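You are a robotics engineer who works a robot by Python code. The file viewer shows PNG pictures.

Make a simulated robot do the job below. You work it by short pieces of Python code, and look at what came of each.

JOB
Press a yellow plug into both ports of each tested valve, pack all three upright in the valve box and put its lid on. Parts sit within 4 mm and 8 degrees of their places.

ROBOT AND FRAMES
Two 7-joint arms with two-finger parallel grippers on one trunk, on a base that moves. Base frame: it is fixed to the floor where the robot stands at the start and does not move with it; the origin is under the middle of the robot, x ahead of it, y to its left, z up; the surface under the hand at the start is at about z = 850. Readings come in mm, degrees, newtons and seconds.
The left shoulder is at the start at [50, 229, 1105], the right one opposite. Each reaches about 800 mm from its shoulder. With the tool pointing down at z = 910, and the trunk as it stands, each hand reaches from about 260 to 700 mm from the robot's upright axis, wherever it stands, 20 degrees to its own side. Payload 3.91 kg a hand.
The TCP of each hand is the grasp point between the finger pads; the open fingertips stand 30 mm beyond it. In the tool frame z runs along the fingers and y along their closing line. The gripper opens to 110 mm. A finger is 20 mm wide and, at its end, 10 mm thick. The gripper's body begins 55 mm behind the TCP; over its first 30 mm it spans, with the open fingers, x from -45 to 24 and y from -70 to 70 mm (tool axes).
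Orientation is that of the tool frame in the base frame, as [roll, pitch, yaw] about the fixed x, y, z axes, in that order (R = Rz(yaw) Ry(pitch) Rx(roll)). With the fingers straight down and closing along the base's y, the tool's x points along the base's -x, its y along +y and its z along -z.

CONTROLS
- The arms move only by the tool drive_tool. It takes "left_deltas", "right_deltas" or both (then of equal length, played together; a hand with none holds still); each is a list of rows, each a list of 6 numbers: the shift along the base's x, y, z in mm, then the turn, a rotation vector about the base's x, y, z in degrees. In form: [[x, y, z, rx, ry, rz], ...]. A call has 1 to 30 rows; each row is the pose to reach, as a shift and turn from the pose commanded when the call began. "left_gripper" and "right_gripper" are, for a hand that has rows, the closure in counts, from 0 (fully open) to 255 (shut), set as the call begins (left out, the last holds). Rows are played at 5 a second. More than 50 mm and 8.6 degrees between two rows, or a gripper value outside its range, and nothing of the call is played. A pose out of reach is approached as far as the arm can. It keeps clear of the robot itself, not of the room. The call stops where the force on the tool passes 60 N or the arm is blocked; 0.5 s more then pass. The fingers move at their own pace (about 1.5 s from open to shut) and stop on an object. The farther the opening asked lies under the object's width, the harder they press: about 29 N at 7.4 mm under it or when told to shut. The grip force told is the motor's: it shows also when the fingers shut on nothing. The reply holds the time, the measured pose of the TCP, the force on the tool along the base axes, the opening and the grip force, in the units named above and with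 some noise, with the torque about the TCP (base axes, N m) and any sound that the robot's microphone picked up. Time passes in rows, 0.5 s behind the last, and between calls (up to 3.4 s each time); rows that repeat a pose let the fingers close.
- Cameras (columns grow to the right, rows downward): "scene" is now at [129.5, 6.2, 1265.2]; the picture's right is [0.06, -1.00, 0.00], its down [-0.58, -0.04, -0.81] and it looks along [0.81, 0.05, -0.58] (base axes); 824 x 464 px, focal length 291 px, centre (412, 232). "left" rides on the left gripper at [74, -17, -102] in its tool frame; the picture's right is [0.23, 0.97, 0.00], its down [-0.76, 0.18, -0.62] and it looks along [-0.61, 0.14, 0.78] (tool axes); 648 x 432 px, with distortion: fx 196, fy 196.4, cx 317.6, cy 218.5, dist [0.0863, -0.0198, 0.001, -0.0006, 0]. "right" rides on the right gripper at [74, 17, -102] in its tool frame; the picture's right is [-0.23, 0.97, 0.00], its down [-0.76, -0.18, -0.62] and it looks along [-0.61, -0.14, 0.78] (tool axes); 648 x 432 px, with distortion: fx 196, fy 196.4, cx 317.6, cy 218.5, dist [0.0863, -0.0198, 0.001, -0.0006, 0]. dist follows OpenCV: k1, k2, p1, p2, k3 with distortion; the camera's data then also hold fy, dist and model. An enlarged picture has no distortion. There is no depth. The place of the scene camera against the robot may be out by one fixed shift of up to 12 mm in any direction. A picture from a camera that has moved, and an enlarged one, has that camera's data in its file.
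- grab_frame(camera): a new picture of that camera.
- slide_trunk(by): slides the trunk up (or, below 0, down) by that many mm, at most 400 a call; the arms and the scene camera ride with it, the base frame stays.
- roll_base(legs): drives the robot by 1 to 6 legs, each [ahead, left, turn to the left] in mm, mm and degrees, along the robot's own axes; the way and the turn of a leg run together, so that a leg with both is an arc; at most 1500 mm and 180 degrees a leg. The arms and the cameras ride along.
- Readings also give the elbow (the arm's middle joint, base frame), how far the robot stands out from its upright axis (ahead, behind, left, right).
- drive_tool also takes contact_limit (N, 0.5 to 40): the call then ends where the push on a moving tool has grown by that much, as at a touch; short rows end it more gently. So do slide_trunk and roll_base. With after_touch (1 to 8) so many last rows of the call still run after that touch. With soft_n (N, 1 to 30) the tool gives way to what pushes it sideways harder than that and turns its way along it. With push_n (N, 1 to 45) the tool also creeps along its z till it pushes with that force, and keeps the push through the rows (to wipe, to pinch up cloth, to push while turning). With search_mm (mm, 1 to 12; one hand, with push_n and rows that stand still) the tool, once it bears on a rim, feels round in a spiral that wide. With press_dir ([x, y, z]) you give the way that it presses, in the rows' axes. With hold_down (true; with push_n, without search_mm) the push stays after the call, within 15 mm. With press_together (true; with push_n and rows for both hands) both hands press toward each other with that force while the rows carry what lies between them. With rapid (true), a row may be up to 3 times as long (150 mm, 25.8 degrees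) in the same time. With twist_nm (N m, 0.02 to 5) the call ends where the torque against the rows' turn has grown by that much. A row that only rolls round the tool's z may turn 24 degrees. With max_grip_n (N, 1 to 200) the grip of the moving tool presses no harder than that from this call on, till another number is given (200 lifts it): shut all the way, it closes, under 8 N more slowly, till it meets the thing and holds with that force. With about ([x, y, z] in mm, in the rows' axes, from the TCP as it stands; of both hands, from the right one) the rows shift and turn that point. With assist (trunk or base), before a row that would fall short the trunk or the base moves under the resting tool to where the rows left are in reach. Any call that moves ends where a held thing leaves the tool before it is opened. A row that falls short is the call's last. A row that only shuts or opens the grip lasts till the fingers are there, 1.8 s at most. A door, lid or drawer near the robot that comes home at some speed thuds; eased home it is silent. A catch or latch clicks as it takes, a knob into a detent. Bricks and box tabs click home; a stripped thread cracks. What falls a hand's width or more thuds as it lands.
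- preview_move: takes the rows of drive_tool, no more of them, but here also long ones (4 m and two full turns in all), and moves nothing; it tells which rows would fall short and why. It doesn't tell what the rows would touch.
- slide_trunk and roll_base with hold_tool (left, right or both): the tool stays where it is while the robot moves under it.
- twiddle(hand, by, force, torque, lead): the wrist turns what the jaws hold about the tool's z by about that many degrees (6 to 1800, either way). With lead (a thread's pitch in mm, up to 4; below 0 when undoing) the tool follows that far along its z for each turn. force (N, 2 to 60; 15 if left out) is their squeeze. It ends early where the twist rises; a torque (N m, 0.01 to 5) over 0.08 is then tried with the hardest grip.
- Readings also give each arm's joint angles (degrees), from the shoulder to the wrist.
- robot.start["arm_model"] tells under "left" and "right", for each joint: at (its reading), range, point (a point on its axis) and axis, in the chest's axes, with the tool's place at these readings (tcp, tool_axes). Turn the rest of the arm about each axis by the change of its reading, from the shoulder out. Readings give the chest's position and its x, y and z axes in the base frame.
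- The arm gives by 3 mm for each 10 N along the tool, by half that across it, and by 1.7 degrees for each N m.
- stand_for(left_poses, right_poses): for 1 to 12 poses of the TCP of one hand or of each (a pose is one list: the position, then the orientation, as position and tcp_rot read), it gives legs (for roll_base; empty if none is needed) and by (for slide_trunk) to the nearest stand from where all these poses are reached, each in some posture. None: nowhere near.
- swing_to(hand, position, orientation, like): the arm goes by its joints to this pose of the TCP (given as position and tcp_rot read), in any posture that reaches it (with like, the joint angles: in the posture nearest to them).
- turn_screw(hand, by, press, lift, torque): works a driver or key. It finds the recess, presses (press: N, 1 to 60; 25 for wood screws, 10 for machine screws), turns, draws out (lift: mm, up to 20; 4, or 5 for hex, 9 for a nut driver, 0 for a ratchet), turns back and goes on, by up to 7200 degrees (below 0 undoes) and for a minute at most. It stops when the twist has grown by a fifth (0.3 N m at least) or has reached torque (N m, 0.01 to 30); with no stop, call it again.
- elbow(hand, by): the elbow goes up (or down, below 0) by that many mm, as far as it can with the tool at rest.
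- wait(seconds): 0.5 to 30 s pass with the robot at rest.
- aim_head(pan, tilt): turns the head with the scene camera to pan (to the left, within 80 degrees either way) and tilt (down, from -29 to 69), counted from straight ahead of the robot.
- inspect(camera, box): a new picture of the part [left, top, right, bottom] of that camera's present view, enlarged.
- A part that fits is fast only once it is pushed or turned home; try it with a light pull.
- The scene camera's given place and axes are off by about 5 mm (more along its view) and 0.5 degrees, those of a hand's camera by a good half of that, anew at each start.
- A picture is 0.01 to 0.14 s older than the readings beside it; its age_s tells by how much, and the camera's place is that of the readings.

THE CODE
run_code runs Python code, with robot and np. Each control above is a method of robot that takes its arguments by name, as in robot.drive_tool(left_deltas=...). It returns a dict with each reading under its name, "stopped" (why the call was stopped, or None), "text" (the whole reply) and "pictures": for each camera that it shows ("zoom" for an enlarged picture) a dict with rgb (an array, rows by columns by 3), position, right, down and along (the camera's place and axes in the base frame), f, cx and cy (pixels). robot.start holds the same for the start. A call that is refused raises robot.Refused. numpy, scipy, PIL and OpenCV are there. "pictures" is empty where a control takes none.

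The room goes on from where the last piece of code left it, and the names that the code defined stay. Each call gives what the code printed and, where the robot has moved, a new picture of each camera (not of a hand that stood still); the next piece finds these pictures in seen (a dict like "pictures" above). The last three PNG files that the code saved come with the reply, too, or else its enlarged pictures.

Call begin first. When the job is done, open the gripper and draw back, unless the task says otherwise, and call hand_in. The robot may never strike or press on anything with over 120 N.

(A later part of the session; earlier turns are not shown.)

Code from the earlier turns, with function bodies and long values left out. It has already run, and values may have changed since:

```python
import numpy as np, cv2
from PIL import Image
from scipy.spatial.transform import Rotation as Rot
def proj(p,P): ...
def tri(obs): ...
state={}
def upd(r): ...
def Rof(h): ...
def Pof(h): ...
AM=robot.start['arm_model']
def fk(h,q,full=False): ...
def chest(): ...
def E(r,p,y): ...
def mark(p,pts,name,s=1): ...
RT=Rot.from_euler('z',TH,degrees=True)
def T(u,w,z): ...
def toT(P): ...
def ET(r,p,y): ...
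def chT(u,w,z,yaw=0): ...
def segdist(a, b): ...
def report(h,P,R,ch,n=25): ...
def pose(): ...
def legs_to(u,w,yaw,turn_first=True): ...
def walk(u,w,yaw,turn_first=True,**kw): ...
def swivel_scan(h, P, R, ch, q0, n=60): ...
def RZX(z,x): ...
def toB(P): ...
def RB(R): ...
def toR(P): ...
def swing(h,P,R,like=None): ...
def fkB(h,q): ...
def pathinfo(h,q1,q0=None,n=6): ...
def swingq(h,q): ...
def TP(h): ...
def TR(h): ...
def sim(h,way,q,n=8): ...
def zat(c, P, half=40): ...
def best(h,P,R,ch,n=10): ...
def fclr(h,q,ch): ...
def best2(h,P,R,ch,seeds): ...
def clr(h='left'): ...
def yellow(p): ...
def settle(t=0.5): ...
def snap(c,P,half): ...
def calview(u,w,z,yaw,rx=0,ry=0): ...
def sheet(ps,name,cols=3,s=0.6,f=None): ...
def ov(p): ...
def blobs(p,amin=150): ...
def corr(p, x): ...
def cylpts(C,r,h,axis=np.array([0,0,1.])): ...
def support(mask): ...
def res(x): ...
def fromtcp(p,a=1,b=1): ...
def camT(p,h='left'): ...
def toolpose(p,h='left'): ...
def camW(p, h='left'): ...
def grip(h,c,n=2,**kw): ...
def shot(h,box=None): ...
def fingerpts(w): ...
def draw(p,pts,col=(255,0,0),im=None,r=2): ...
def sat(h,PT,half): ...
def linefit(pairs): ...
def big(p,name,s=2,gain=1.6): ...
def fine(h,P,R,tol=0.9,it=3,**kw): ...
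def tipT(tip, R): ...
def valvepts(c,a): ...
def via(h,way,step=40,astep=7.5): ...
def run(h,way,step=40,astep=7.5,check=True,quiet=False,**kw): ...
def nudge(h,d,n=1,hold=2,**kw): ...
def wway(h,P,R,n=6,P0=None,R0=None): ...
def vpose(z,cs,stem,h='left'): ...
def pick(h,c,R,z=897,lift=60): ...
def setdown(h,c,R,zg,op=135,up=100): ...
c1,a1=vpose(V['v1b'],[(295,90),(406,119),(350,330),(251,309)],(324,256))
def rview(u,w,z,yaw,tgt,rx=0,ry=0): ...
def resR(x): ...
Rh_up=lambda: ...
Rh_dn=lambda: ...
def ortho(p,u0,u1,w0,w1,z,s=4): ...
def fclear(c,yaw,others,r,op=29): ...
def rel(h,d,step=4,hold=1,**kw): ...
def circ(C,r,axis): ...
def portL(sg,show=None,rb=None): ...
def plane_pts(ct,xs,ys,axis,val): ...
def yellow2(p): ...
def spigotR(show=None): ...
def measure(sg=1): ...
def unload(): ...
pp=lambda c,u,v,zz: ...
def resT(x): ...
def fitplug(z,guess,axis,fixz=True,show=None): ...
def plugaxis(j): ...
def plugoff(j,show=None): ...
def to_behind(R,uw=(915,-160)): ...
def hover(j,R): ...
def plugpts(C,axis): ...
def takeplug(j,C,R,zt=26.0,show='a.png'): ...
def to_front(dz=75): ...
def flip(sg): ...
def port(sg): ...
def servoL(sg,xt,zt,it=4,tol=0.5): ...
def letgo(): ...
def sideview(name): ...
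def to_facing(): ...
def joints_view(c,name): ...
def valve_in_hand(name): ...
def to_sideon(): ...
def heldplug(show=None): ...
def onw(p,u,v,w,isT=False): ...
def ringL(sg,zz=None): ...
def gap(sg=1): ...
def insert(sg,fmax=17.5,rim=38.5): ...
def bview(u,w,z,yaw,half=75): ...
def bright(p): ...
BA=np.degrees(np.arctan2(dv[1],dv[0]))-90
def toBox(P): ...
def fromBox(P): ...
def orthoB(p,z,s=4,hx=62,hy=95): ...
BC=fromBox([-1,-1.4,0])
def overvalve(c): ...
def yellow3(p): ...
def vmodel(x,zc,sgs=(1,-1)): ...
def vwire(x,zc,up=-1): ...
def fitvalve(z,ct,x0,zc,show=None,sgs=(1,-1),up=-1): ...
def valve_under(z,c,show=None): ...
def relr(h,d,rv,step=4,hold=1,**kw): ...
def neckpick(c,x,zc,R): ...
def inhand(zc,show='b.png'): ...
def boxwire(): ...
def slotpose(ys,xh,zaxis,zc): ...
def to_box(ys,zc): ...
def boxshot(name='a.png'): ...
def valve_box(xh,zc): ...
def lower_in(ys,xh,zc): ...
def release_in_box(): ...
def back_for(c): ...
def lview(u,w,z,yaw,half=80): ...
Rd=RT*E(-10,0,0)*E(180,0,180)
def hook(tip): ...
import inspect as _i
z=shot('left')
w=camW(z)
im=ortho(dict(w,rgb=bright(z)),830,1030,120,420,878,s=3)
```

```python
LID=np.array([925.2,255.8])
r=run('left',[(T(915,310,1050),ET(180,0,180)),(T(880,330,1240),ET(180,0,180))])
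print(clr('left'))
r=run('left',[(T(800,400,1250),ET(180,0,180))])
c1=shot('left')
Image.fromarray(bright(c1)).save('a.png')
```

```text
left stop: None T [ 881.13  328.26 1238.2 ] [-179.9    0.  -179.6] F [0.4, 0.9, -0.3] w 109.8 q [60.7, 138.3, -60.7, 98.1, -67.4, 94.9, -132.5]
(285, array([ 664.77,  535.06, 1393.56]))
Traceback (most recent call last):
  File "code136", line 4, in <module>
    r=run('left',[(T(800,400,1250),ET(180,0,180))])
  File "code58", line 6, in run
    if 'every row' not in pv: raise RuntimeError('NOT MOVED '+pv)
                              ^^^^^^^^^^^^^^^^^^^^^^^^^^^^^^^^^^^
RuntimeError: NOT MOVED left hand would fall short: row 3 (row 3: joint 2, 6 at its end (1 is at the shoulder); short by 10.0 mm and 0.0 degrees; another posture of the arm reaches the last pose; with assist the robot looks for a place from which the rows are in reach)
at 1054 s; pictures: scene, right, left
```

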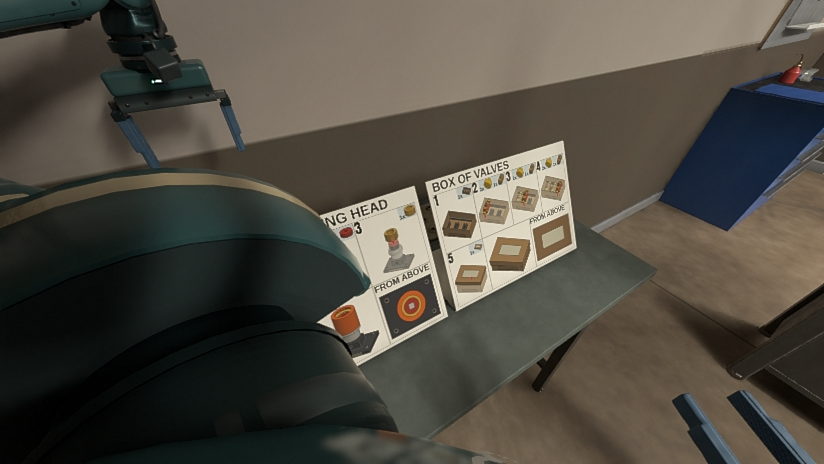

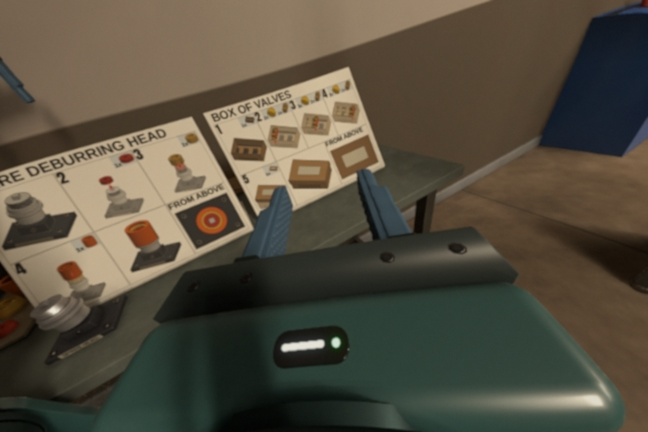

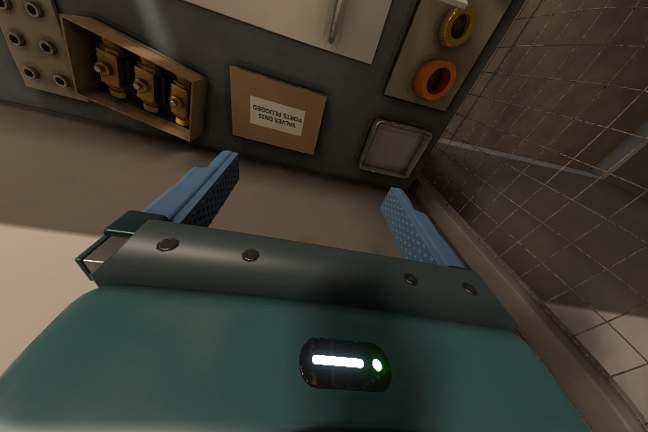

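```python
cs=[]
for u in (200,150,100):
    walk(u,327,-80.7)
    cs.append(shot('left'));print(TP('left'))
ims=[bright(c) for c in cs]
Image.fromarray(np.vstack([cv2.resize(i[:260],None,fx=1.5,fy=1.5) for i in ims])).save('a.png')
```

```text
walk stop: None pose [193.23 329.71 -80.9 ] dt 1.5 chest [267.6, 272.3, 1277.2]
[ 831.32  328.99 1237.2 ]
walk stop: None pose [154.19 320.94 -80.7 ] dt 1.3 chest [225.7, 280.6, 1277.3]
[ 790.32  326.96 1238.3 ]
walk stop: None pose [ 99.14 332.96 -80.6 ] dt 1.1 chest [171.8, 299.9, 1277.0]
[ 732.77  333.21 1238.3 ]
at 1059 s; pictures: scene, right, left, a.png
```

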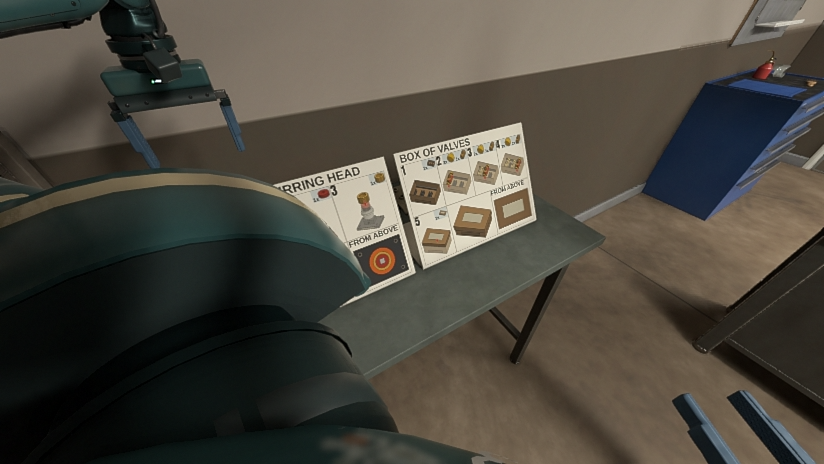

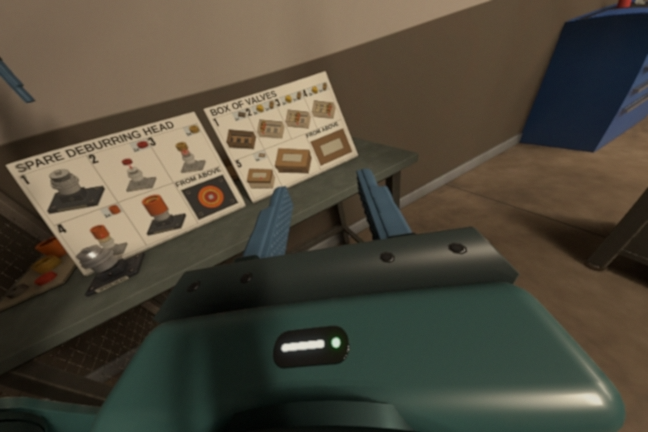

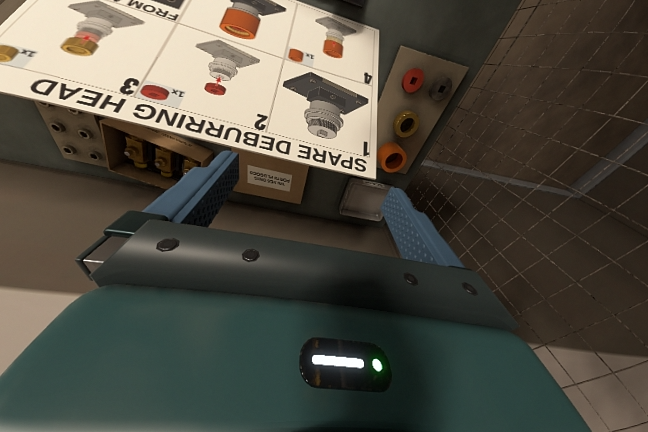

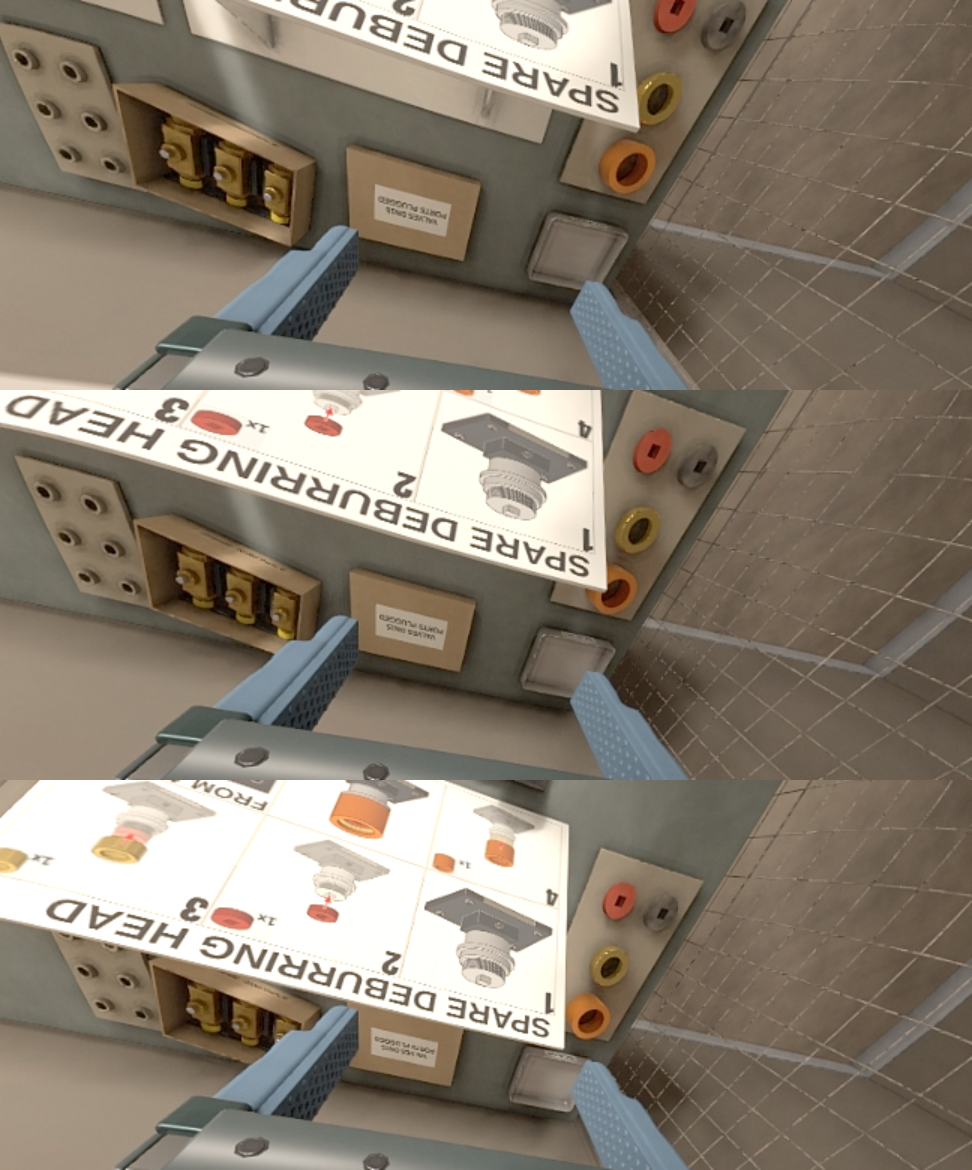

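```python
px=[(639.5/1.5,131/1.5),(606/1.5,(590-390)/1.5),(563.5/1.5,(1047-780)/1.5)]
X,res=tri([(camW(c),*p) for c,p in zip(cs,px)]);print(X,res)
print(state['chest position'],toR(state['chest position']),state['chest axes'])
for h in('left','right'): print(h,np.array(AM[h]['range']).tolist())
print(np.array(AM['left']['point']))
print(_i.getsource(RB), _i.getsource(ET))
```

```text
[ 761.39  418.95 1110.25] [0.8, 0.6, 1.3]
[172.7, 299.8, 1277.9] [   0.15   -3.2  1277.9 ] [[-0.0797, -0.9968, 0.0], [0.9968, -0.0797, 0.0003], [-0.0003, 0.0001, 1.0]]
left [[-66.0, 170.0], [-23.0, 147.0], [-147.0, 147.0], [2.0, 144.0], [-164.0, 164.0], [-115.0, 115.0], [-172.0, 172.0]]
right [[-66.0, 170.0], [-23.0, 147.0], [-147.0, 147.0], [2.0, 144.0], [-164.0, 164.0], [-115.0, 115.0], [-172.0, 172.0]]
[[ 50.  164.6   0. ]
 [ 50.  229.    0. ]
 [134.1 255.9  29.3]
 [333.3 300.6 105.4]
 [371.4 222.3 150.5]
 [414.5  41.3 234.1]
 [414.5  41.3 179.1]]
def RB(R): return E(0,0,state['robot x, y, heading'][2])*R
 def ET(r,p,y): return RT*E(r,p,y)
at 1059 s; pictures: none, as the robot has not moved
```

```python
cr=shot('right');w=camW(cr,'right')
for Pt in ([761.4,419,1110.3],[768,408,1126],[761.4,-2,1110.3],[768,-12,1126]):
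    print(Pt,proj(w,np.array([Pt])))
im=bright(cr)
a=cv2.resize(im[130:200,0:70],None,fx=8,fy=8,interpolation=cv2.INTER_CUBIC);b=cv2.resize(im[80:150,160:230],None,fx=8,fy=8,interpolation=cv2.INTER_CUBIC)
Image.fromarray(np.hstack([a,b])).save('a.png')
```

```text
[761.4, 419, 1110.3] [  4.03 164.69]
[768, 408, 1126] [  4.08 155.82]
[761.4, -2, 1110.3] [192.98 111.02]
[768, -12, 1126] [193.   103.63]
at 1060 s; pictures: scene, right, a.png
```

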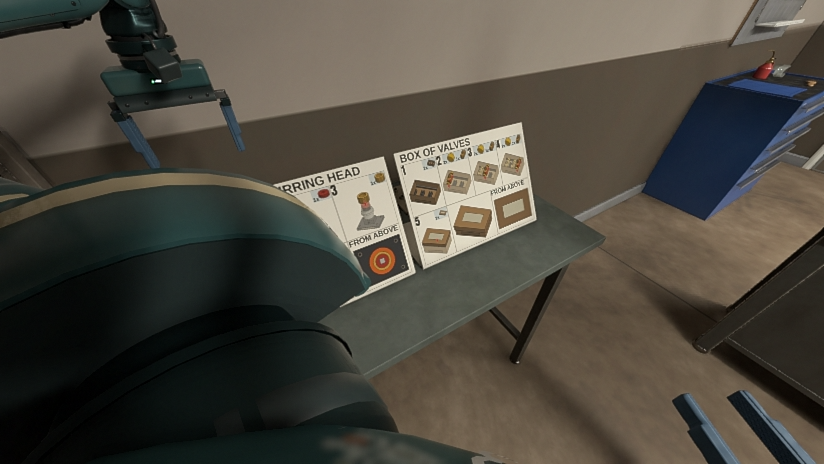

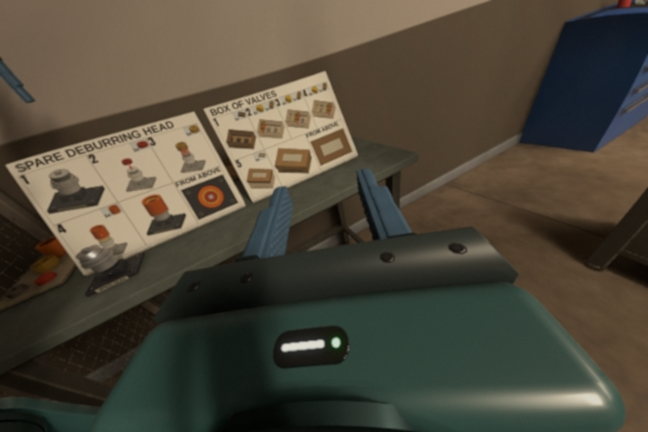

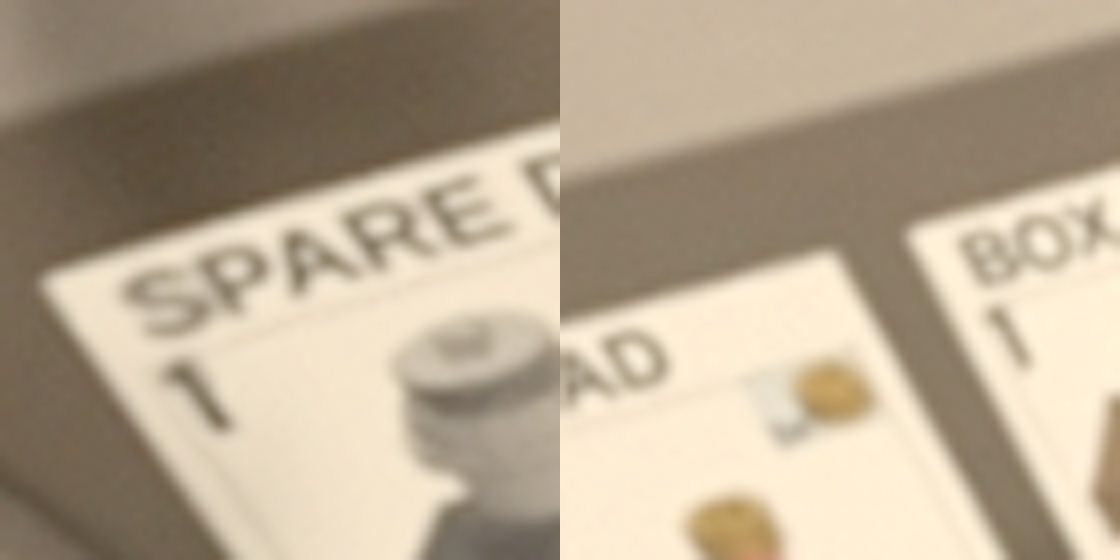

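```python
def fclr(h,q,ch):
    p,r,pts,axs=fk(h,q,True);w=ch[1]@pts[5]+ch[0];ax=ch[1]@axs[4];e=ch[1]@pts[3]+ch[0]
    if ax@(e-w)<0: ax=-ax
    a=toT(w+ax*290)[[0,2]];b=toT(w)[[0,2]];p=np.array([763,1112.]);t=np.clip((p-a)@(b-a)/((b-a)@(b-a)),0,1);qq=a+t*(b-a)
    cr=(b-a)[0]*(p-a)[1]-(b-a)[1]*(p-a)[0]
    return np.linalg.norm(qq-p)*(1 if cr<0 else -1)
seedP=[88,1,-144,48,-49,51,123];seedN=[87,2,-141,48,128,-52,-56]
def show(h,Pt,yaw,ch,seeds,top=1):
    for s in seeds:
        o=swivel_scan(h,T(*Pt),ET(180,0,yaw),ch,s,n=30)
        if not o: print(h,Pt,'none');continue
        o=sorted([(fclr(h,x[1],ch),x[1],x[2]) for x in o],key=lambda x:-x[0])
        for c,q,e in o[:top]: print(h,Pt,yaw,'clr %.0f'%c,q.round(0),'elbow',e.round(0))
for ub in(333,320,300):
  ch=chT(ub,256,1280)
  print('ub',ub)
  show('left',(925,357,897),90,ch,[seedP,seedN]);show('right',(925,155,897),-90,ch,[seedP,seedN])
print('box')
for (ub,wb,yb) in((333,17,0),(333,60,0),(333,130,-12),(320,130,-12)):
  ch=chT(ub,wb,1280,yb);print(ub,wb,yb)
  a=np.radians(BA);d=101*np.array([-np.sin(a),np.cos(a)])
  show('left',(*(np.array(BC)+d).round(0),934),90+BA,ch,[seedP,seedN]);show('right',(*(np.array(BC)-d).round(0),934),-90+BA,ch,[seedP,seedN])
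```

```text
ub 333
left (925, 357, 897) 90 clr 77 [  86.   -1. -142.   38.  -47.   57.  118.] elbow [ 691.  467. 1240.]
left (925, 357, 897) 90 clr 77 [  86.   -1. -143.   38.  134.  -57.  -62.] elbow [ 691.  465. 1241.]
right (925, 155, 897) -90 clr 77 [  86.   -1. -142.   39.  -47.   57.  118.] elbow [ 691.   45. 1241.]
right (925, 155, 897) -90 clr 77 [  86.   -1. -143.   38.  134.  -57.  -62.] elbow [ 691.   46. 1241.]
ub 320
left (925, 357, 897) 90 clr 63 [  82.   -4. -141.   28.  -46.   61.  114.] elbow [ 673.  453. 1221.]
left (925, 357, 897) 90 clr 63 [  82.   -4. -142.   28.  135.  -61.  -66.] elbow [ 673.  452. 1221.]
right (925, 155, 897) -90 clr 63 [  82.   -4. -141.   29.  -46.   61.  114.] elbow [ 673.   59. 1221.]
right (925, 155, 897) -90 clr 63 [  82.   -4. -142.   28.  135.  -61.  -66.] elbow [ 673.   60. 1221.]
ub 300
left (925, 357, 897) none
left (925, 357, 897) none
right (925, 155, 897) none
right (925, 155, 897) none
box
333 17 0
Traceback (most recent call last):
  File "code141", line 22, in <module>
    show('left',(*(np.array(BC)+d).round(0),934),90+BA,ch,[seedP,seedN]);show('right',(*(np.array(BC)-d).round(0),934),-90+BA,ch,[seedP,seedN])
                   ~~~~~~~~~~~~^~
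ValueError: operands could not be broadcast together with shapes (3,) (2,)
at 1060 s; pictures: none, as the robot has not moved
```

```python
print(BC,BA)
a=np.radians(BA);d=101*np.array([-np.sin(a),np.cos(a)]);bc=np.array(BC)[:2]
for (ub,wb,yb) in((333,17,0),(333,-20,0),(333,60,0),(333,130,-12),(320,130,-12),(320,17,0)):
  ch=chT(ub,wb,1280,yb);print(ub,wb,yb)
  show('left',(*(bc+d).round(0).tolist(),934),90+BA,ch,[seedP]);show('right',(*(bc-d).round(0).tolist(),934),-90+BA,ch,[seedP])
print('no base move, mid position')
for (ub,wb,yb) in((333,140,0),(333,190,-10),(333,230,-10)):
  ch=chT(ub,wb,1280,yb);print(ub,wb,yb)
  show('left',(925,357,897),90,ch,[seedP]);show('right',(925,155,897),-90,ch,[seedP])
  show('left',(*(bc+d).round(0).tolist(),934),90+BA,ch,[seedP]);show('right',(*(bc-d).round(0).tolist(),934),-90+BA,ch,[seedP])
print(state['stands out'])
```

```text
[937.55  16.82 912.5 ] -12.227036390054423
333 17 0
left (959.0, 116.0, 934) 77.77296360994558 clr 80 [  80.   -8. -141.   13.  -42.   70.   95.] elbow [ 681.  189. 1212.]
right (916.0, -82.0, 934) -102.22703639005442 clr 107 [  94.    1. -144.   50.  -46.   55.  135.] elbow [ 694. -206. 1284.]
333 -20 0
left (959.0, 116.0, 934) 77.77296360994558 clr 96 [  85.   -1. -142.   25.  -43.   65.   96.] elbow [ 690.  190. 1236.]
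right (916.0, -82.0, 934) -102.22703639005442 clr 103 [  92.   -4. -143.   45.  -45.   57.  136.] elbow [ 692. -215. 1274.]
333 60 0
left (959.0, 116.0, 934) none
right (916.0, -82.0, 934) -102.22703639005442 clr 108 [  95.    7. -144.   54.  -48.   54.  132.] elbow [ 692. -194. 1291.]
333 130 -12
left (959.0, 116.0, 934) 77.77296360994558 clr 114 [  87.   -1. -140.   32.  -46.   63.  113.] elbow [ 728.  263. 1248.]
right (916.0, -82.0, 934) -102.22703639005442 clr 78 [  86.   -6. -144.   27.  -41.   64.  114.] elbow [ 642. -124. 1240.]
320 130 -12
left (959.0, 116.0, 934) 77.77296360994558 clr 93 [  82.   -5. -143.   18.  -41.   68.  107.] elbow [ 705.  242. 1223.]
right (916.0, -82.0, 934) none
320 17 0
left (959.0, 116.0, 934) none
right (916.0, -82.0, 934) -102.22703639005442 clr 99 [  91.   -0. -143.   43.  -45.   58.  131.] elbow [ 680. -198. 1271.]
no base move, mid position
333 140 0
left (925, 357, 897) 90 clr 82 [  89.   13. -143.   47.  -48.   53.  110.] elbow [ 687.  428. 1257.]
right (925, 155, 897) none
left (959.0, 116.0, 934) none
right (916.0, -82.0, 934) -102.22703639005442 clr 107 [  96.   17. -144.   57.  -50.   53.  126.] elbow [ 684. -166. 1295.]
333 190 -10
left (925, 357, 897) 90 clr 103 [  94.   24. -143.   63.  -57.   47.  124.] elbow [ 726.  471. 1282.]
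right (925, 155, 897) none
left (959.0, 116.0, 934) none
right (916.0, -82.0, 934) -102.22703639005442 clr 82 [  88.    5. -141.   34.  -46.   62.  111.] elbow [ 645. -110. 1251.]
333 230 -10
left (925, 357, 897) 90 clr 105 [  93.   19. -144.   61.  -54.   48.  127.] elbow [ 731.  482. 1280.]
right (925, 155, 897) none
left (959.0, 116.0, 934) none
right (916.0, -82.0, 934) -102.22703639005442 clr 80 [  87.    7. -144.   30.  -41.   63.  105.] elbow [ 642.  -81. 1247.]
[449.0, 295.0, 676.0, 544.0]
at 1060 s; pictures: none, as the robot has not moved
```

```python
def gp(c,ang,z,tilt,half=101):
    # both TCP poses for a lid with centre c, angle ang
    out={}
    for h,s in(('left',1),('right',-1)):
        Rl=E(0,0,ang);P=np.r_[c[0],c[1],z]+Rl.apply([0,s*half,0])
        R=RT*Rl*E(0,-tilt,0)*E(180,0,90*s)
        out[h]=(T(*P),R)
    return out
print((RT.inv()*gp(LID,0,897,10)['left'][1]).as_matrix().round(2))
def show2(c,ang,z,tilt,ch):
    g=gp(c,ang,z,tilt);s=''
    for h in g:
        o=swivel_scan(h,*g[h],ch,seedP,n=30)
        if not o: s+=' | %s none'%h;continue
        o=sorted([(fclr(h,x[1],ch),x[1],x[2]) for x in o],key=lambda x:-x[0]);c_,q,e=o[0]
        s+=' | %s clr %.0f %s'%(h,c_,q.round(0))
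    print('tilt',tilt,s)
for t in(0,5,10,15,20):
    show2(LID,0,897,t,chT(330,256,1280))
for t in(0,5,10,15,20):
    show2(bc,BA,934,t,chT(330,-20,1280))
for t in(0,5,10,15,20):
    show2(bc,BA,934,t,chT(330,70,1280,-8))
```

```text
[[ 0.    0.98  0.17]
 [ 1.   -0.    0.  ]
 [ 0.    0.17 -0.98]]
tilt 0  | left clr 74 [  85.   -2. -142.   36.  -47.   58.  117.] | right clr 74 [  85.   -2. -142.   36.  -47.   58.  117.]
tilt 5  | left clr 77 [  88.    0. -144.   46.  -51.   49.  124.] | right clr 77 [  88.    0. -144.   46.  -51.   49.  124.]
tilt 10  | left clr 74 [  91.    2. -144.   53.  -59.   42.  132.] | right clr 74 [  91.    2. -144.   53.  -59.   42.  132.]
tilt 15  | left clr 67 [  92.    3. -144.   59.  -69.   37.  142.] | right clr 67 [  92.    4. -144.   59.  -69.   37.  142.]
tilt 20  | left clr 58 [  93.    5. -144.   64.  -82.   33.  154.] | right clr 58 [  93.    5. -144.   64.  -82.   33.  154.]
tilt 0  | left clr 91 [  83.   -2. -142.   21.  -43.   67.   95.] | right clr 101 [  91.   -4. -143.   43.  -45.   58.  135.]
tilt 5  | left clr 104 [  89.    2. -143.   37.  -45.   55.  101.] | right clr 99 [  94.   -3. -144.   50.  -50.   51.  142.]
tilt 10  | left clr 104 [  92.    6. -141.   47.  -52.   47.  107.] | right clr 93 [  96.   -3. -144.   57.  -59.   46.  150.]
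tilt 15  | left clr 101 [  94.    8. -143.   54.  -56.   39.  113.] | right clr 84 [  97.   -2. -144.   62.  -68.   43.  160.]
tilt 20  | left clr 94 [  96.    9. -144.   60.  -65.   32.  121.] | right none
tilt 0  | left clr 113 [  88.    0. -144.   34.  -42.   62.  107.] | right clr 86 [  88.   -5. -141.   34.  -45.   62.  123.]
tilt 5  | left clr 118 [  91.    4. -142.   44.  -49.   53.  114.] | right clr 88 [  92.   -4. -144.   44.  -48.   53.  129.]
tilt 10  | left clr 118 [  94.    6. -144.   53.  -54.   45.  120.] | right clr 84 [  94.   -2. -144.   52.  -55.   47.  137.]
tilt 15  | left clr 113 [  96.    8. -144.   59.  -62.   38.  128.] | right clr 77 [  96.   -1. -144.   58.  -65.   41.  146.]
tilt 20  | left clr 104 [  97.    9. -144.   65.  -73.   33.  139.] | right clr 67 [  97.   -0. -144.   63.  -76.   38.  157.]
at 1060 s; pictures: none, as the robot has not moved
```

```python
print(toR(Pof('left')),state['left_joint angles'],state['right_joint angles'],toR(state['right_elbow']),toR(state['left_elbow']))
run('left',[(toB([330,330,1280]),RB(E(180,0,270)))])
print(state['stands out'],toT(state['left_elbow']),toT(state['right_elbow']))
```

```text
[ 103.22  625.46 1237.9 ] [60.7, 138.3, -60.7, 98.1, -67.4, 95.0, -132.5] [66.4, 57.3, -108.5, 126.8, -72.5, -32.5, -48.0] [ 211.59 -483.09 1199.2 ] [-130.1   447.34 1392.4 ]
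left stop: None T [ 478.2    62.06 1276.9 ] [ 179.8    0.1 -170.6] F [0.6, -0.3, 0.5] w 109.8 q [4.2, 133.3, 10.0, 117.2, -45.1, 82.3, -63.5]
[449.0, 295.0, 526.0, 544.0] [ 552.3   352.31 1492.5 ] [-342.91   45.31 1199.2 ]
at 1062 s; pictures: scene, right, left
```

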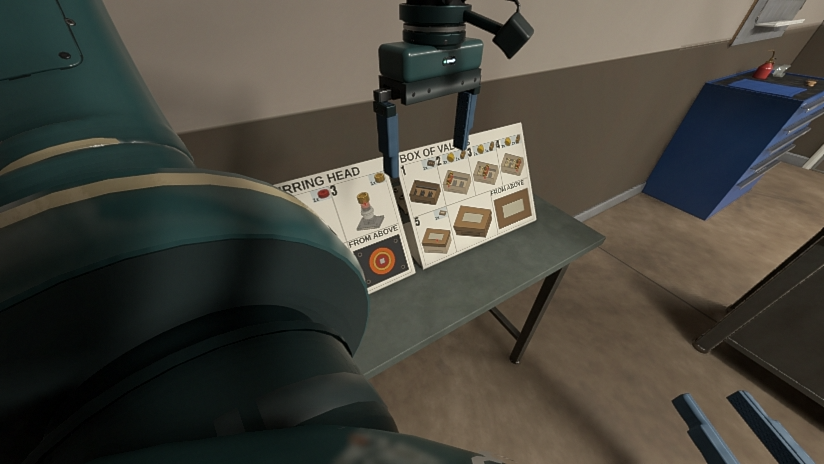

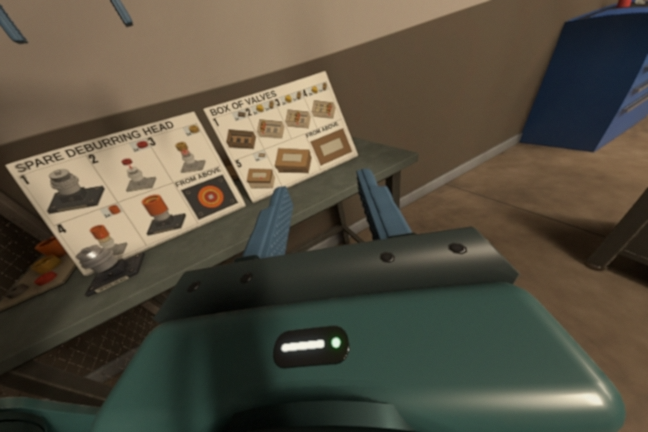

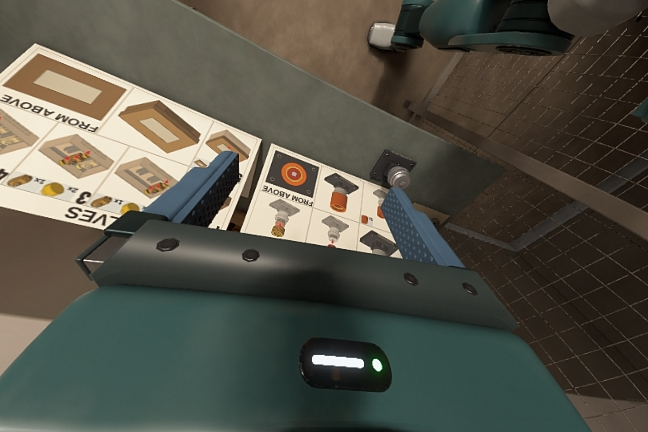

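```python
walk(100,10,-80.6)
walk(60,10,0)
robot.aim_head(pan=0,tilt=30);settle()
print(state['stands out'],state['left_joint angles'],state['right_joint angles'])
# planned path in the robot's frame (base at u=330)
ch=chT(330,256,1280)
for h in('left','right'):
  for (uu,zz) in((925,897),(925,960),(920,1050),(900,1150),(890,1200),(880,1230)):
    g=gp((uu,256),0,zz,6)[h]
    for sd in(seedP,seedN):
        o=swivel_scan(h,*g,ch,sd,n=40)
        if not o: print(h,zz,'none');continue
        o=sorted([(x[2][2],x[1],x[2]) for x in o],key=lambda x:-x[0]);c_,q,e=o[0]
        print(h,uu,zz,'clr %.0f'%fclr(h,q,ch),q.round(0),e.round(0))
```

```text
walk stop: None pose [100.22  12.05 -80.5 ] dt 2.5 chest [96.4, -14.6, 1277.5]
walk stop: None pose [57.38  9.97  0.5 ] dt 4.9 chest [57.5, -7.1, 1278.4]
[449.0, 295.0, 526.0, 544.0] [4.4, 133.2, 9.8, 117.2, -45.2, 82.3, -63.7] [66.4, 57.2, -108.5, 126.7, -72.6, -32.5, -47.9]
left 925 897 clr 77 [  89.    1. -144.   48.  -52.   47.  125.] [ 690.  477. 1258.]
left 925 897 clr 76 [  89.    1. -142.   48.  126.  -48.  -54.] [ 690.  479. 1256.]
left 925 960 clr 121 [  99.    3. -144.   57.  -51.   50.  127.] [ 689.  489. 1311.]
left 925 960 clr 120 [  98.    4. -142.   57.  126.  -51.  -52.] [ 689.  493. 1308.]
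left 920 1050 clr 183 [ 111.    6. -142.   65.  -49.   56.  128.] [ 675.  504. 1374.]
left 920 1050 clr 183 [ 111.    5. -143.   64.  133.  -55.  -52.] [ 675.  502. 1376.]
left 900 1150 clr 255 [ 124.    7. -142.   71.  -42.   62.  127.] [ 644.  512. 1442.]
left 900 1150 clr 255 [ 125.    7. -143.   71.  140.  -62.  -53.] [ 643.  509. 1444.]
left 890 1200 clr 297 [ 131.    6. -144.   72.  -36.   66.  125.] [ 624.  508. 1471.]
left 890 1200 clr 297 [ 130.    8. -141.   72.  141.  -67.  -54.] [ 626.  514. 1468.]
left 880 1230 clr 322 [ 135.    7. -143.   72.  -35.   69.  125.] [ 611.  512. 1486.]
left 880 1230 clr 322 [ 135.    7. -144.   72.  146.  -68.  -56.] [ 610.  508. 1488.]
right 925 897 clr 77 [  89.    1. -144.   48.  -52.   47.  125.] [ 690.   35. 1258.]
right 925 897 clr 76 [  89.    1. -142.   48.  126.  -48.  -54.] [ 690.   33. 1256.]
right 925 960 clr 121 [  99.    3. -144.   57.  -51.   50.  127.] [ 689.   23. 1311.]
right 925 960 clr 120 [  98.    4. -142.   57.  126.  -51.  -52.] [ 689.   19. 1308.]
right 920 1050 clr 183 [ 111.    6. -142.   65.  -49.   56.  128.] [ 675.    8. 1374.]
right 920 1050 clr 183 [ 111.    5. -143.   65.  133.  -55.  -52.] [ 675.   10. 1376.]
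right 900 1150 clr 255 [ 124.    7. -142.   71.  -42.   62.  127.] [ 644.    0. 1442.]
right 900 1150 clr 255 [ 125.    7. -143.   71.  140.  -62.  -53.] [ 643.    3. 1444.]
right 890 1200 clr 297 [ 131.    7. -144.   72.  -36.   66.  125.] [ 624.    4. 1471.]
right 890 1200 clr 297 [ 130.    8. -141.   72.  141.  -67.  -54.] [ 626.   -2. 1468.]
right 880 1230 clr 322 [ 135.    7. -143.   72.  -35.   69.  125.] [ 611.    0. 1486.]
right 880 1230 clr 322 [ 135.    7. -144.   72.  146.  -68.  -56.] [ 610.    4. 1488.]
at 1072 s; pictures: scene, right, left
```

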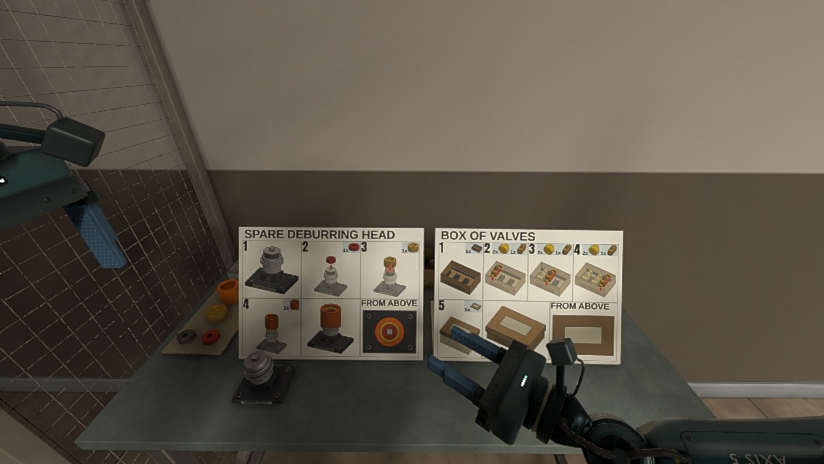

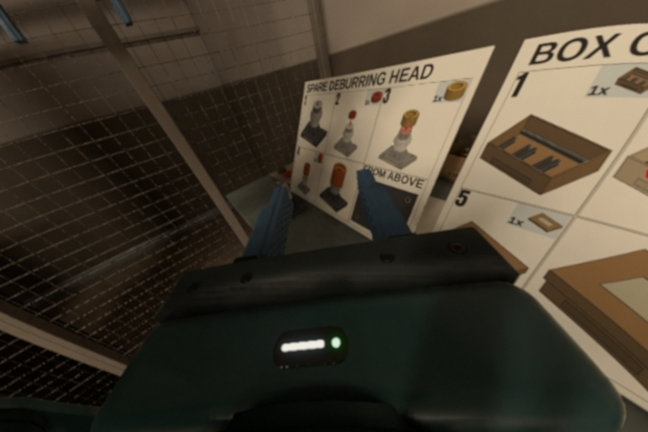

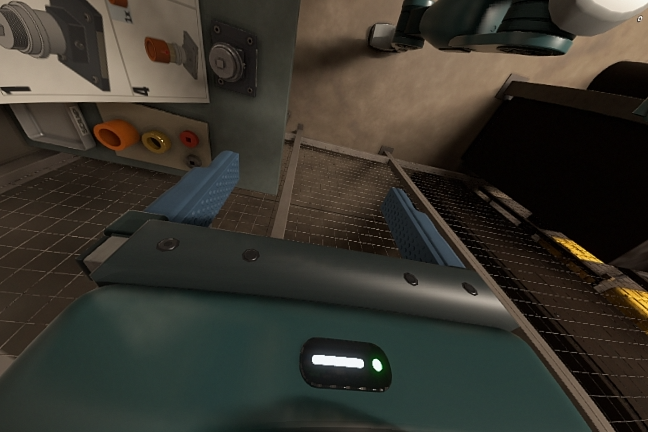

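```python
qH=[131,7,-143,72,-37,66,125]
np.set_printoptions(precision=1,suppress=True)
for h in('left','right'):
    print(h);pathinfo(h,qH,n=9)
```

```text
left
  tcpR [ 326.8  331.6 1276.3] tcpT [ 381.   344.3 1276.3] elbowR [  51.8  449.9 1492.8] z [-0.  0. -1.]
  tcpR [ 335.5  380.2 1257.2] tcpT [ 389.2  393.  1257.2] elbowR [  18.7  502.8 1415.4] z [ 0.  -0.4 -0.9]
  tcpR [ 361.3  383.6 1214.5] tcpT [ 415.   396.6 1214.5] elbowR [  31.3  531.8 1330.7] z [ 0.  -0.6 -0.8]
  tcpR [ 403.3  336.3 1174.2] tcpT [ 457.4  349.8 1174.2] elbowR [  85.9  534.5 1265.1] z [-0.1 -0.8 -0.6]
  tcpR [ 443.4  252.7 1151.3] tcpT [ 498.3  266.5 1151.3] elbowR [ 165.1  511.8 1238.1] z [-0.2 -0.8 -0.5]
  tcpR [ 467.5  162.  1141.6] tcpT [ 523.1  175.9 1141.6] elbowR [ 244.5  466.9 1256.6] z [-0.4 -0.7 -0.6]
  tcpR [ 482.3   96.6 1135.7] tcpT [ 538.6  110.7 1135.7] elbowR [ 300.7  404.9 1313.6] z [-0.4 -0.6 -0.7]
  tcpR [ 509.9   76.9 1142.8] tcpT [ 566.3   91.3 1142.8] elbowR [ 318.2  331.6 1391.6] z [-0.2 -0.3 -0.9]
  tcpR [ 558.6  100.4 1197. ] tcpT [ 614.8  115.2 1197. ] elbowR [ 292.9  252.6 1468.1] z [ 0.1 -0.  -1. ]
right
  tcpR [ 401.2  -62.2 1079.5] tcpT [ 458.8  -48.8 1079.5] elbowR [ 216.9 -481.6 1197.8] z [0.8 0.6 0. ]
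  tcpR [ 417.2  -36.1 1049.6] tcpT [ 474.6  -22.6 1049.6] elbowR [ 250.9 -460.3 1213.6] z [ 0.7  0.7 -0.2]
  tcpR [ 434.6  -22.3 1026.5] tcpT [ 491.9   -8.6 1026.5] elbowR [ 280.7 -436.3 1238. ] z [ 0.5  0.8 -0.4]
  tcpR [ 455.5  -21.  1013.5] tcpT [ 512.8   -7.1 1013.5] elbowR [ 304.5 -410.2 1269.6] z [ 0.4  0.7 -0.5]
  tcpR [ 480.2  -30.5 1014.6] tcpT [ 537.5  -16.4 1014.6] elbowR [ 320.6 -382.  1306.7] z [ 0.3  0.6 -0.7]
  tcpR [ 507.   -47.6 1032.9] tcpT [ 564.4  -33.3 1032.9] elbowR [ 327.9 -352.3 1347.4] z [ 0.2  0.5 -0.8]
  tcpR [ 532.3  -68.2 1070.2] tcpT [ 590.   -53.7 1070.2] elbowR [ 325.9 -321.3 1389.3] z [ 0.2  0.3 -0.9]
  tcpR [ 551.5  -88.1 1125.8] tcpT [ 609.3  -73.4 1125.8] elbowR [ 314.5 -289.4 1430.3] z [ 0.1  0.1 -1. ]
  tcpR [ 559.3 -103.4 1197. ] tcpT [ 617.3  -88.6 1197. ] elbowR [ 294.2 -257.  1468. ] z [ 0.1 -0.  -1. ]
at 1072 s; pictures: none, as the robot has not moved
```

```python
grip('left',140,n=5);grip('right',140,n=3)
def gpR(x,z,tilt=6,half=101,y=0):
    return {h:(toB([x,y+s*half,z]),RB(E(0,-tilt,0)*E(180,0,90*s))) for h,s in(('left',1),('right',-1))}
g=gpR(555,1205,half=112)
swing('right',*g['right'],like=qH)
swing('left',*g['left'],like=qH)
print(state['chest position'],toR(state['left_elbow']),toR(state['right_elbow']),state['left_width'],state['right_width'])
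```

```text
right swing stop: None P [572.9, -240.2, 1205.7] R [-173.8, -0.1, -103.2] q [125.6, 15.5, -128.1, 73.5, -53.1, 73.7, 132.9] out [605.0, 295.0, 526.0, 371.0]
left swing stop: None P [624.3, -23.1, 1204.8] R [174.1, 0.1, 76.6] q [124.3, 16.5, -126.1, 73.4, -55.0, 74.9, 133.0] out [606.0, 295.0, 376.0, 373.0]
[57.5, -6.8, 1277.1] [ 303.9  297.6 1438.7] [ 303.2 -301.5 1443.4] 49.7 49.9
at 1084 s; pictures: scene, right, left
```

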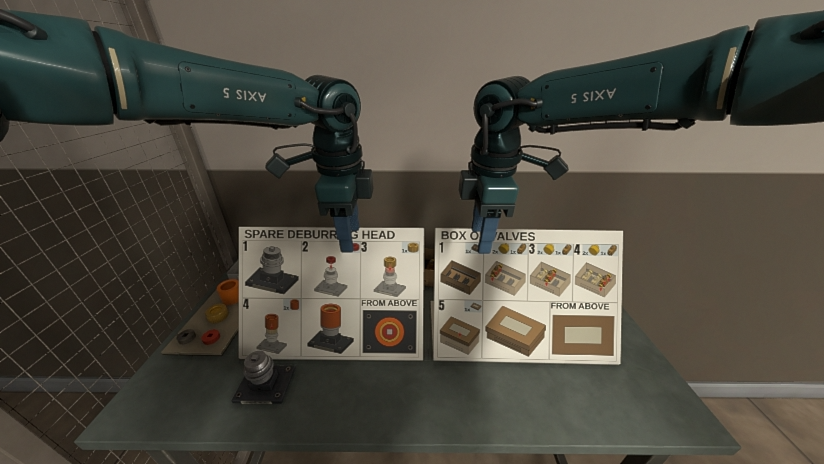

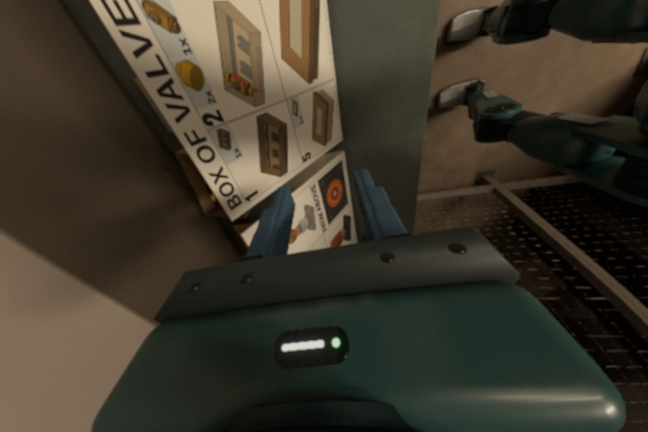

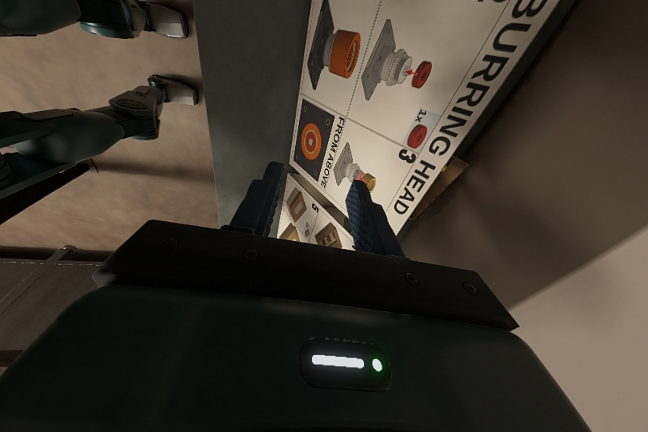

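```python
def rows2(ways,step=40,astep=7.5):
    # ways: list of dict h->(P,R)
    out={h:[] for h in('left','right')};P0={h:Pof(h) for h in out};R0={h:Rof(h) for h in out};A={h:(P0[h],R0[h]) for h in out}
    for g in ways:
        n=1
        for h in out:
            n=max(n,int(np.ceil(max(np.linalg.norm(g[h][0]-A[h][0])/step,np.degrees((g[h][1]*A[h][1].inv()).magnitude())/astep))))
        for h in out:
            Pa,Ra=A[h];P,R=g[h];rv=(R*Ra.inv()).as_rotvec(degrees=True)
            for i in range(1,n+1):
                Ri=Rot.from_rotvec(rv*i/n,degrees=True)*Ra
                out[h].append([float(v) for v in np.r_[Pa+(P-Pa)*i/n-P0[h],(Ri*R0[h].inv()).as_rotvec(degrees=True)]])
            A[h]=(P,R)
    return out
def st2(virt=False):
    for h in('left','right'):
        q=state[h+'_joint angles']
        ch=chT(330,256,state['chest position'][2]) if virt else chest()
        print(' ',h,'T',TP(h),TR(h),'F',state[h+'_wrist_force'],'q',q,'clr %.0f'%fclr(h,q,ch),'elb',toT(state[h+'_elbow']))
    print('  chest',toT(state['chest position']),'pose',pose())
def run2(ways,step=40,astep=7.5,virt=False,**kw):
    o=rows2(ways,step,astep);assert len(o['left'])<=30,len(o['left'])
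    pv=robot.preview_move(left_deltas=o['left'],right_deltas=o['right'])['text']
    if 'every row' not in pv: raise RuntimeError('NOT MOVED '+pv)
    r=upd(robot.drive_tool(left_deltas=o['left'],right_deltas=o['right'],**kw));print('stop:',r['stopped']);st2(virt);return r
walk(-70,10,0)
for h in('left','right'):
    r=upd(robot.elbow(hand=h,by=60));print(r['text'][:200])
st2(True)
run2([gpR(590,1050,half=112)],virt=True)
run2([gpR(595,960,half=112)],virt=True)
run2([gpR(595,915,half=112)],virt=True)
```

```text
walk stop: None pose [-66.9   7.7   0.8] dt 1.8 chest [-65.8, 23.9, 1277.9]
t: 1086.8
left_position: [501.5, 8.0, 1205.5]
left_tcp_rot: [174.1, 0.0, 76.7]
left_wrist_force: [0.3, 0.0, 0.0]
left_wrist_torque: [-0.01, 0.03, 0.0]
left_width: 49.7
left_grasp_force: 0.0
left_joint
t: 1087.7
left_position: [500.6, 8.5, 1204.4]
left_tcp_rot: [174.1, 0.0, 76.7]
left_wrist_force: [-0.4, 0.2, 0.3]
left_wrist_torque: [0.02, 0.01, -0.02]
left_width: 49.7
left_grasp_force: 0.1
left_joi
  left T [ 484.1  127.7 1204.4] [174.1   0.   90.5] F [-0.4, 0.2, 0.3] q [132.6, 8.6, -143.5, 73.5, -36.8, 66.4, 124.5] clr 299 elb [ 213.3  274.2 1476.4]
  right T [ 486.1  -95.6 1205.1] [-173.7   -0.1  -89.1] F [0.1, 0.0, -0.1] q [133.1, 7.7, -144.4, 73.7, -35.7, 65.7, 124.4] clr 299 elb [ 218.3 -246.8 1475.7]
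  chest [ -69.7    7.6 1276.4] pose [-67.1   7.7   0.8]
stop: None
  left T [ 520.4  130.3 1048.5] [174.2  -0.1  90.5] F [0.6, -0.3, 0.3] q [104.3, 13.5, -126.6, 64.5, -65.5, 63.6, 132.2] clr 176 elb [ 276.9  298.8 1341.2]
  right T [ 524.4  -95.3 1055.2] [-174.    -0.1  -89.3] F [0.4, 0.1, 0.0] q [105.0, 12.7, -126.6, 64.2, -64.9, 64.1, 132.6] clr 181 elb [ 282.5 -270.6 1343.5]
  chest [ -69.1    6.5 1276.3] pose [-67.1   7.7   0.8]
stop: None
  left T [528.5 128.4 961. ] [173.7  -0.2  91. ] F [0.1, -0.2, 0.7] q [93.3, 10.7, -125.8, 57.1, -71.1, 58.3, 132.3] clr 112 elb [ 281.7  280.8 1278.8]
  right T [530.2 -98.7 957.6] [-174.2   -0.1  -89.3] F [1.2, 0.8, 0.2] q [92.6, 10.9, -125.2, 56.5, -71.2, 58.8, 131.4] clr 109 elb [ 293.3 -262.3 1272.8]
  chest [ -68.8    6.5 1272.3] pose [-67.1   7.7   0.8]
stop: None
  left T [524.6 126.5 914.5] [174.1   0.2  90.9] F [-0.1, -0.2, -1.0] q [87.5, 8.9, -126.3, 52.5, -72.0, 55.3, 130.8] clr 79 elb [ 284.7  273.2 1249. ]
  right T [528.5 -96.  913.6] [-173.9    0.2  -89.1] F [0.3, 0.6, -0.4] q [87.0, 8.7, -125.8, 51.8, -72.4, 55.4, 130.4] clr 77 elb [ 290.4 -247.1 1245.7]
  chest [ -69.5    6.8 1273. ] pose [-67.1   7.7   0.8]
at 1091 s; pictures: scene, right, left
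```

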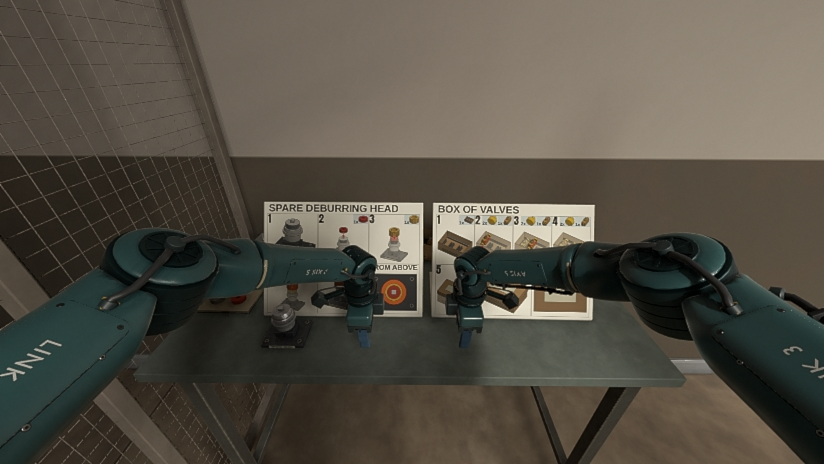

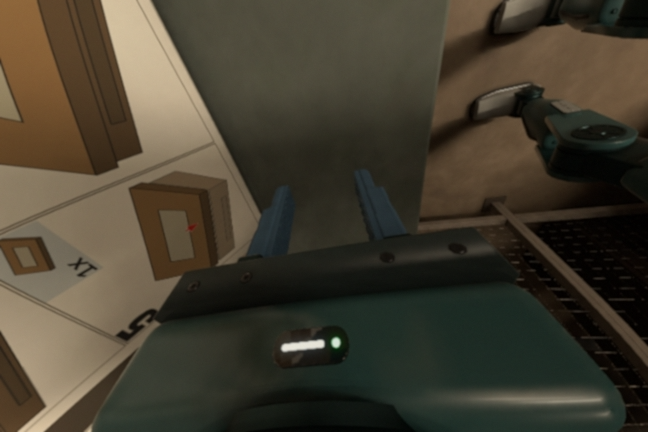

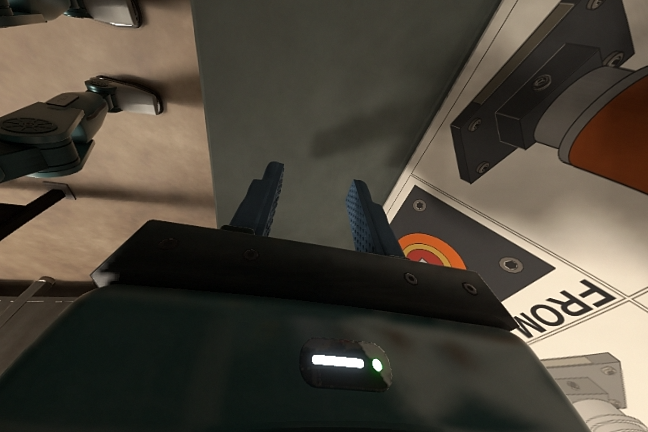

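```python
print(state['stands out'])
run2([gpR(590,1050,half=118),gpR(555,1228,half=118)],virt=True)
r=upd(robot.slide_trunk(by=20));print(r['stopped'],state['chest position'])
print(state['stands out'])
walk(200,20,0)
st2()
```

```text
[647.0, 295.0, 336.0, 335.0]
stop: None
  left T [ 486.4  131.7 1229. ] [174.1   0.1  91. ] F [0.0, -0.5, 0.4] q [122.2, 18.9, -117.2, 70.8, -60.4, 82.4, 134.2] clr 315 elb [ 238.1  322.8 1425.3]
  right T [ 488.7 -101.9 1224.9] [-174.     0.2  -89.1] F [-0.8, -0.6, -0.6] q [121.5, 19.0, -116.7, 71.3, -61.2, 82.1, 134.4] clr 310 elb [ 244.7 -302.4 1421.3]
  chest [ -70.3    6.1 1273.3] pose [-67.1   7.6   0.8]
None [-65.6, 22.8, 1281.7]
[607.0, 295.0, 386.0, 386.0]
walk stop: None pose [200.8  19.6   0. ] dt 2.6 chest [200.8, -30.1, 1282.6]
  left T [ 759.1  136.2 1240. ] [174.2   0.2  90.1] F [-0.7, 0.2, -0.2] q [122.3, 18.7, -117.2, 70.5, -60.2, 82.6, 134.0] clr 319 elb [ 508.8  326.5 1431.5]
  right T [ 757.5  -97.4 1234.9] [-174.1    0.1  -90.1] F [-0.4, -0.6, 0.1] q [121.9, 18.8, -117.2, 71.2, -60.6, 82.0, 134.2] clr 314 elb [ 510.4 -294.9 1430.2]
  chest [ 202.2   18.7 1282.6] pose [200.8  19.6   0. ]
at 1097 s; pictures: scene, right, left
```

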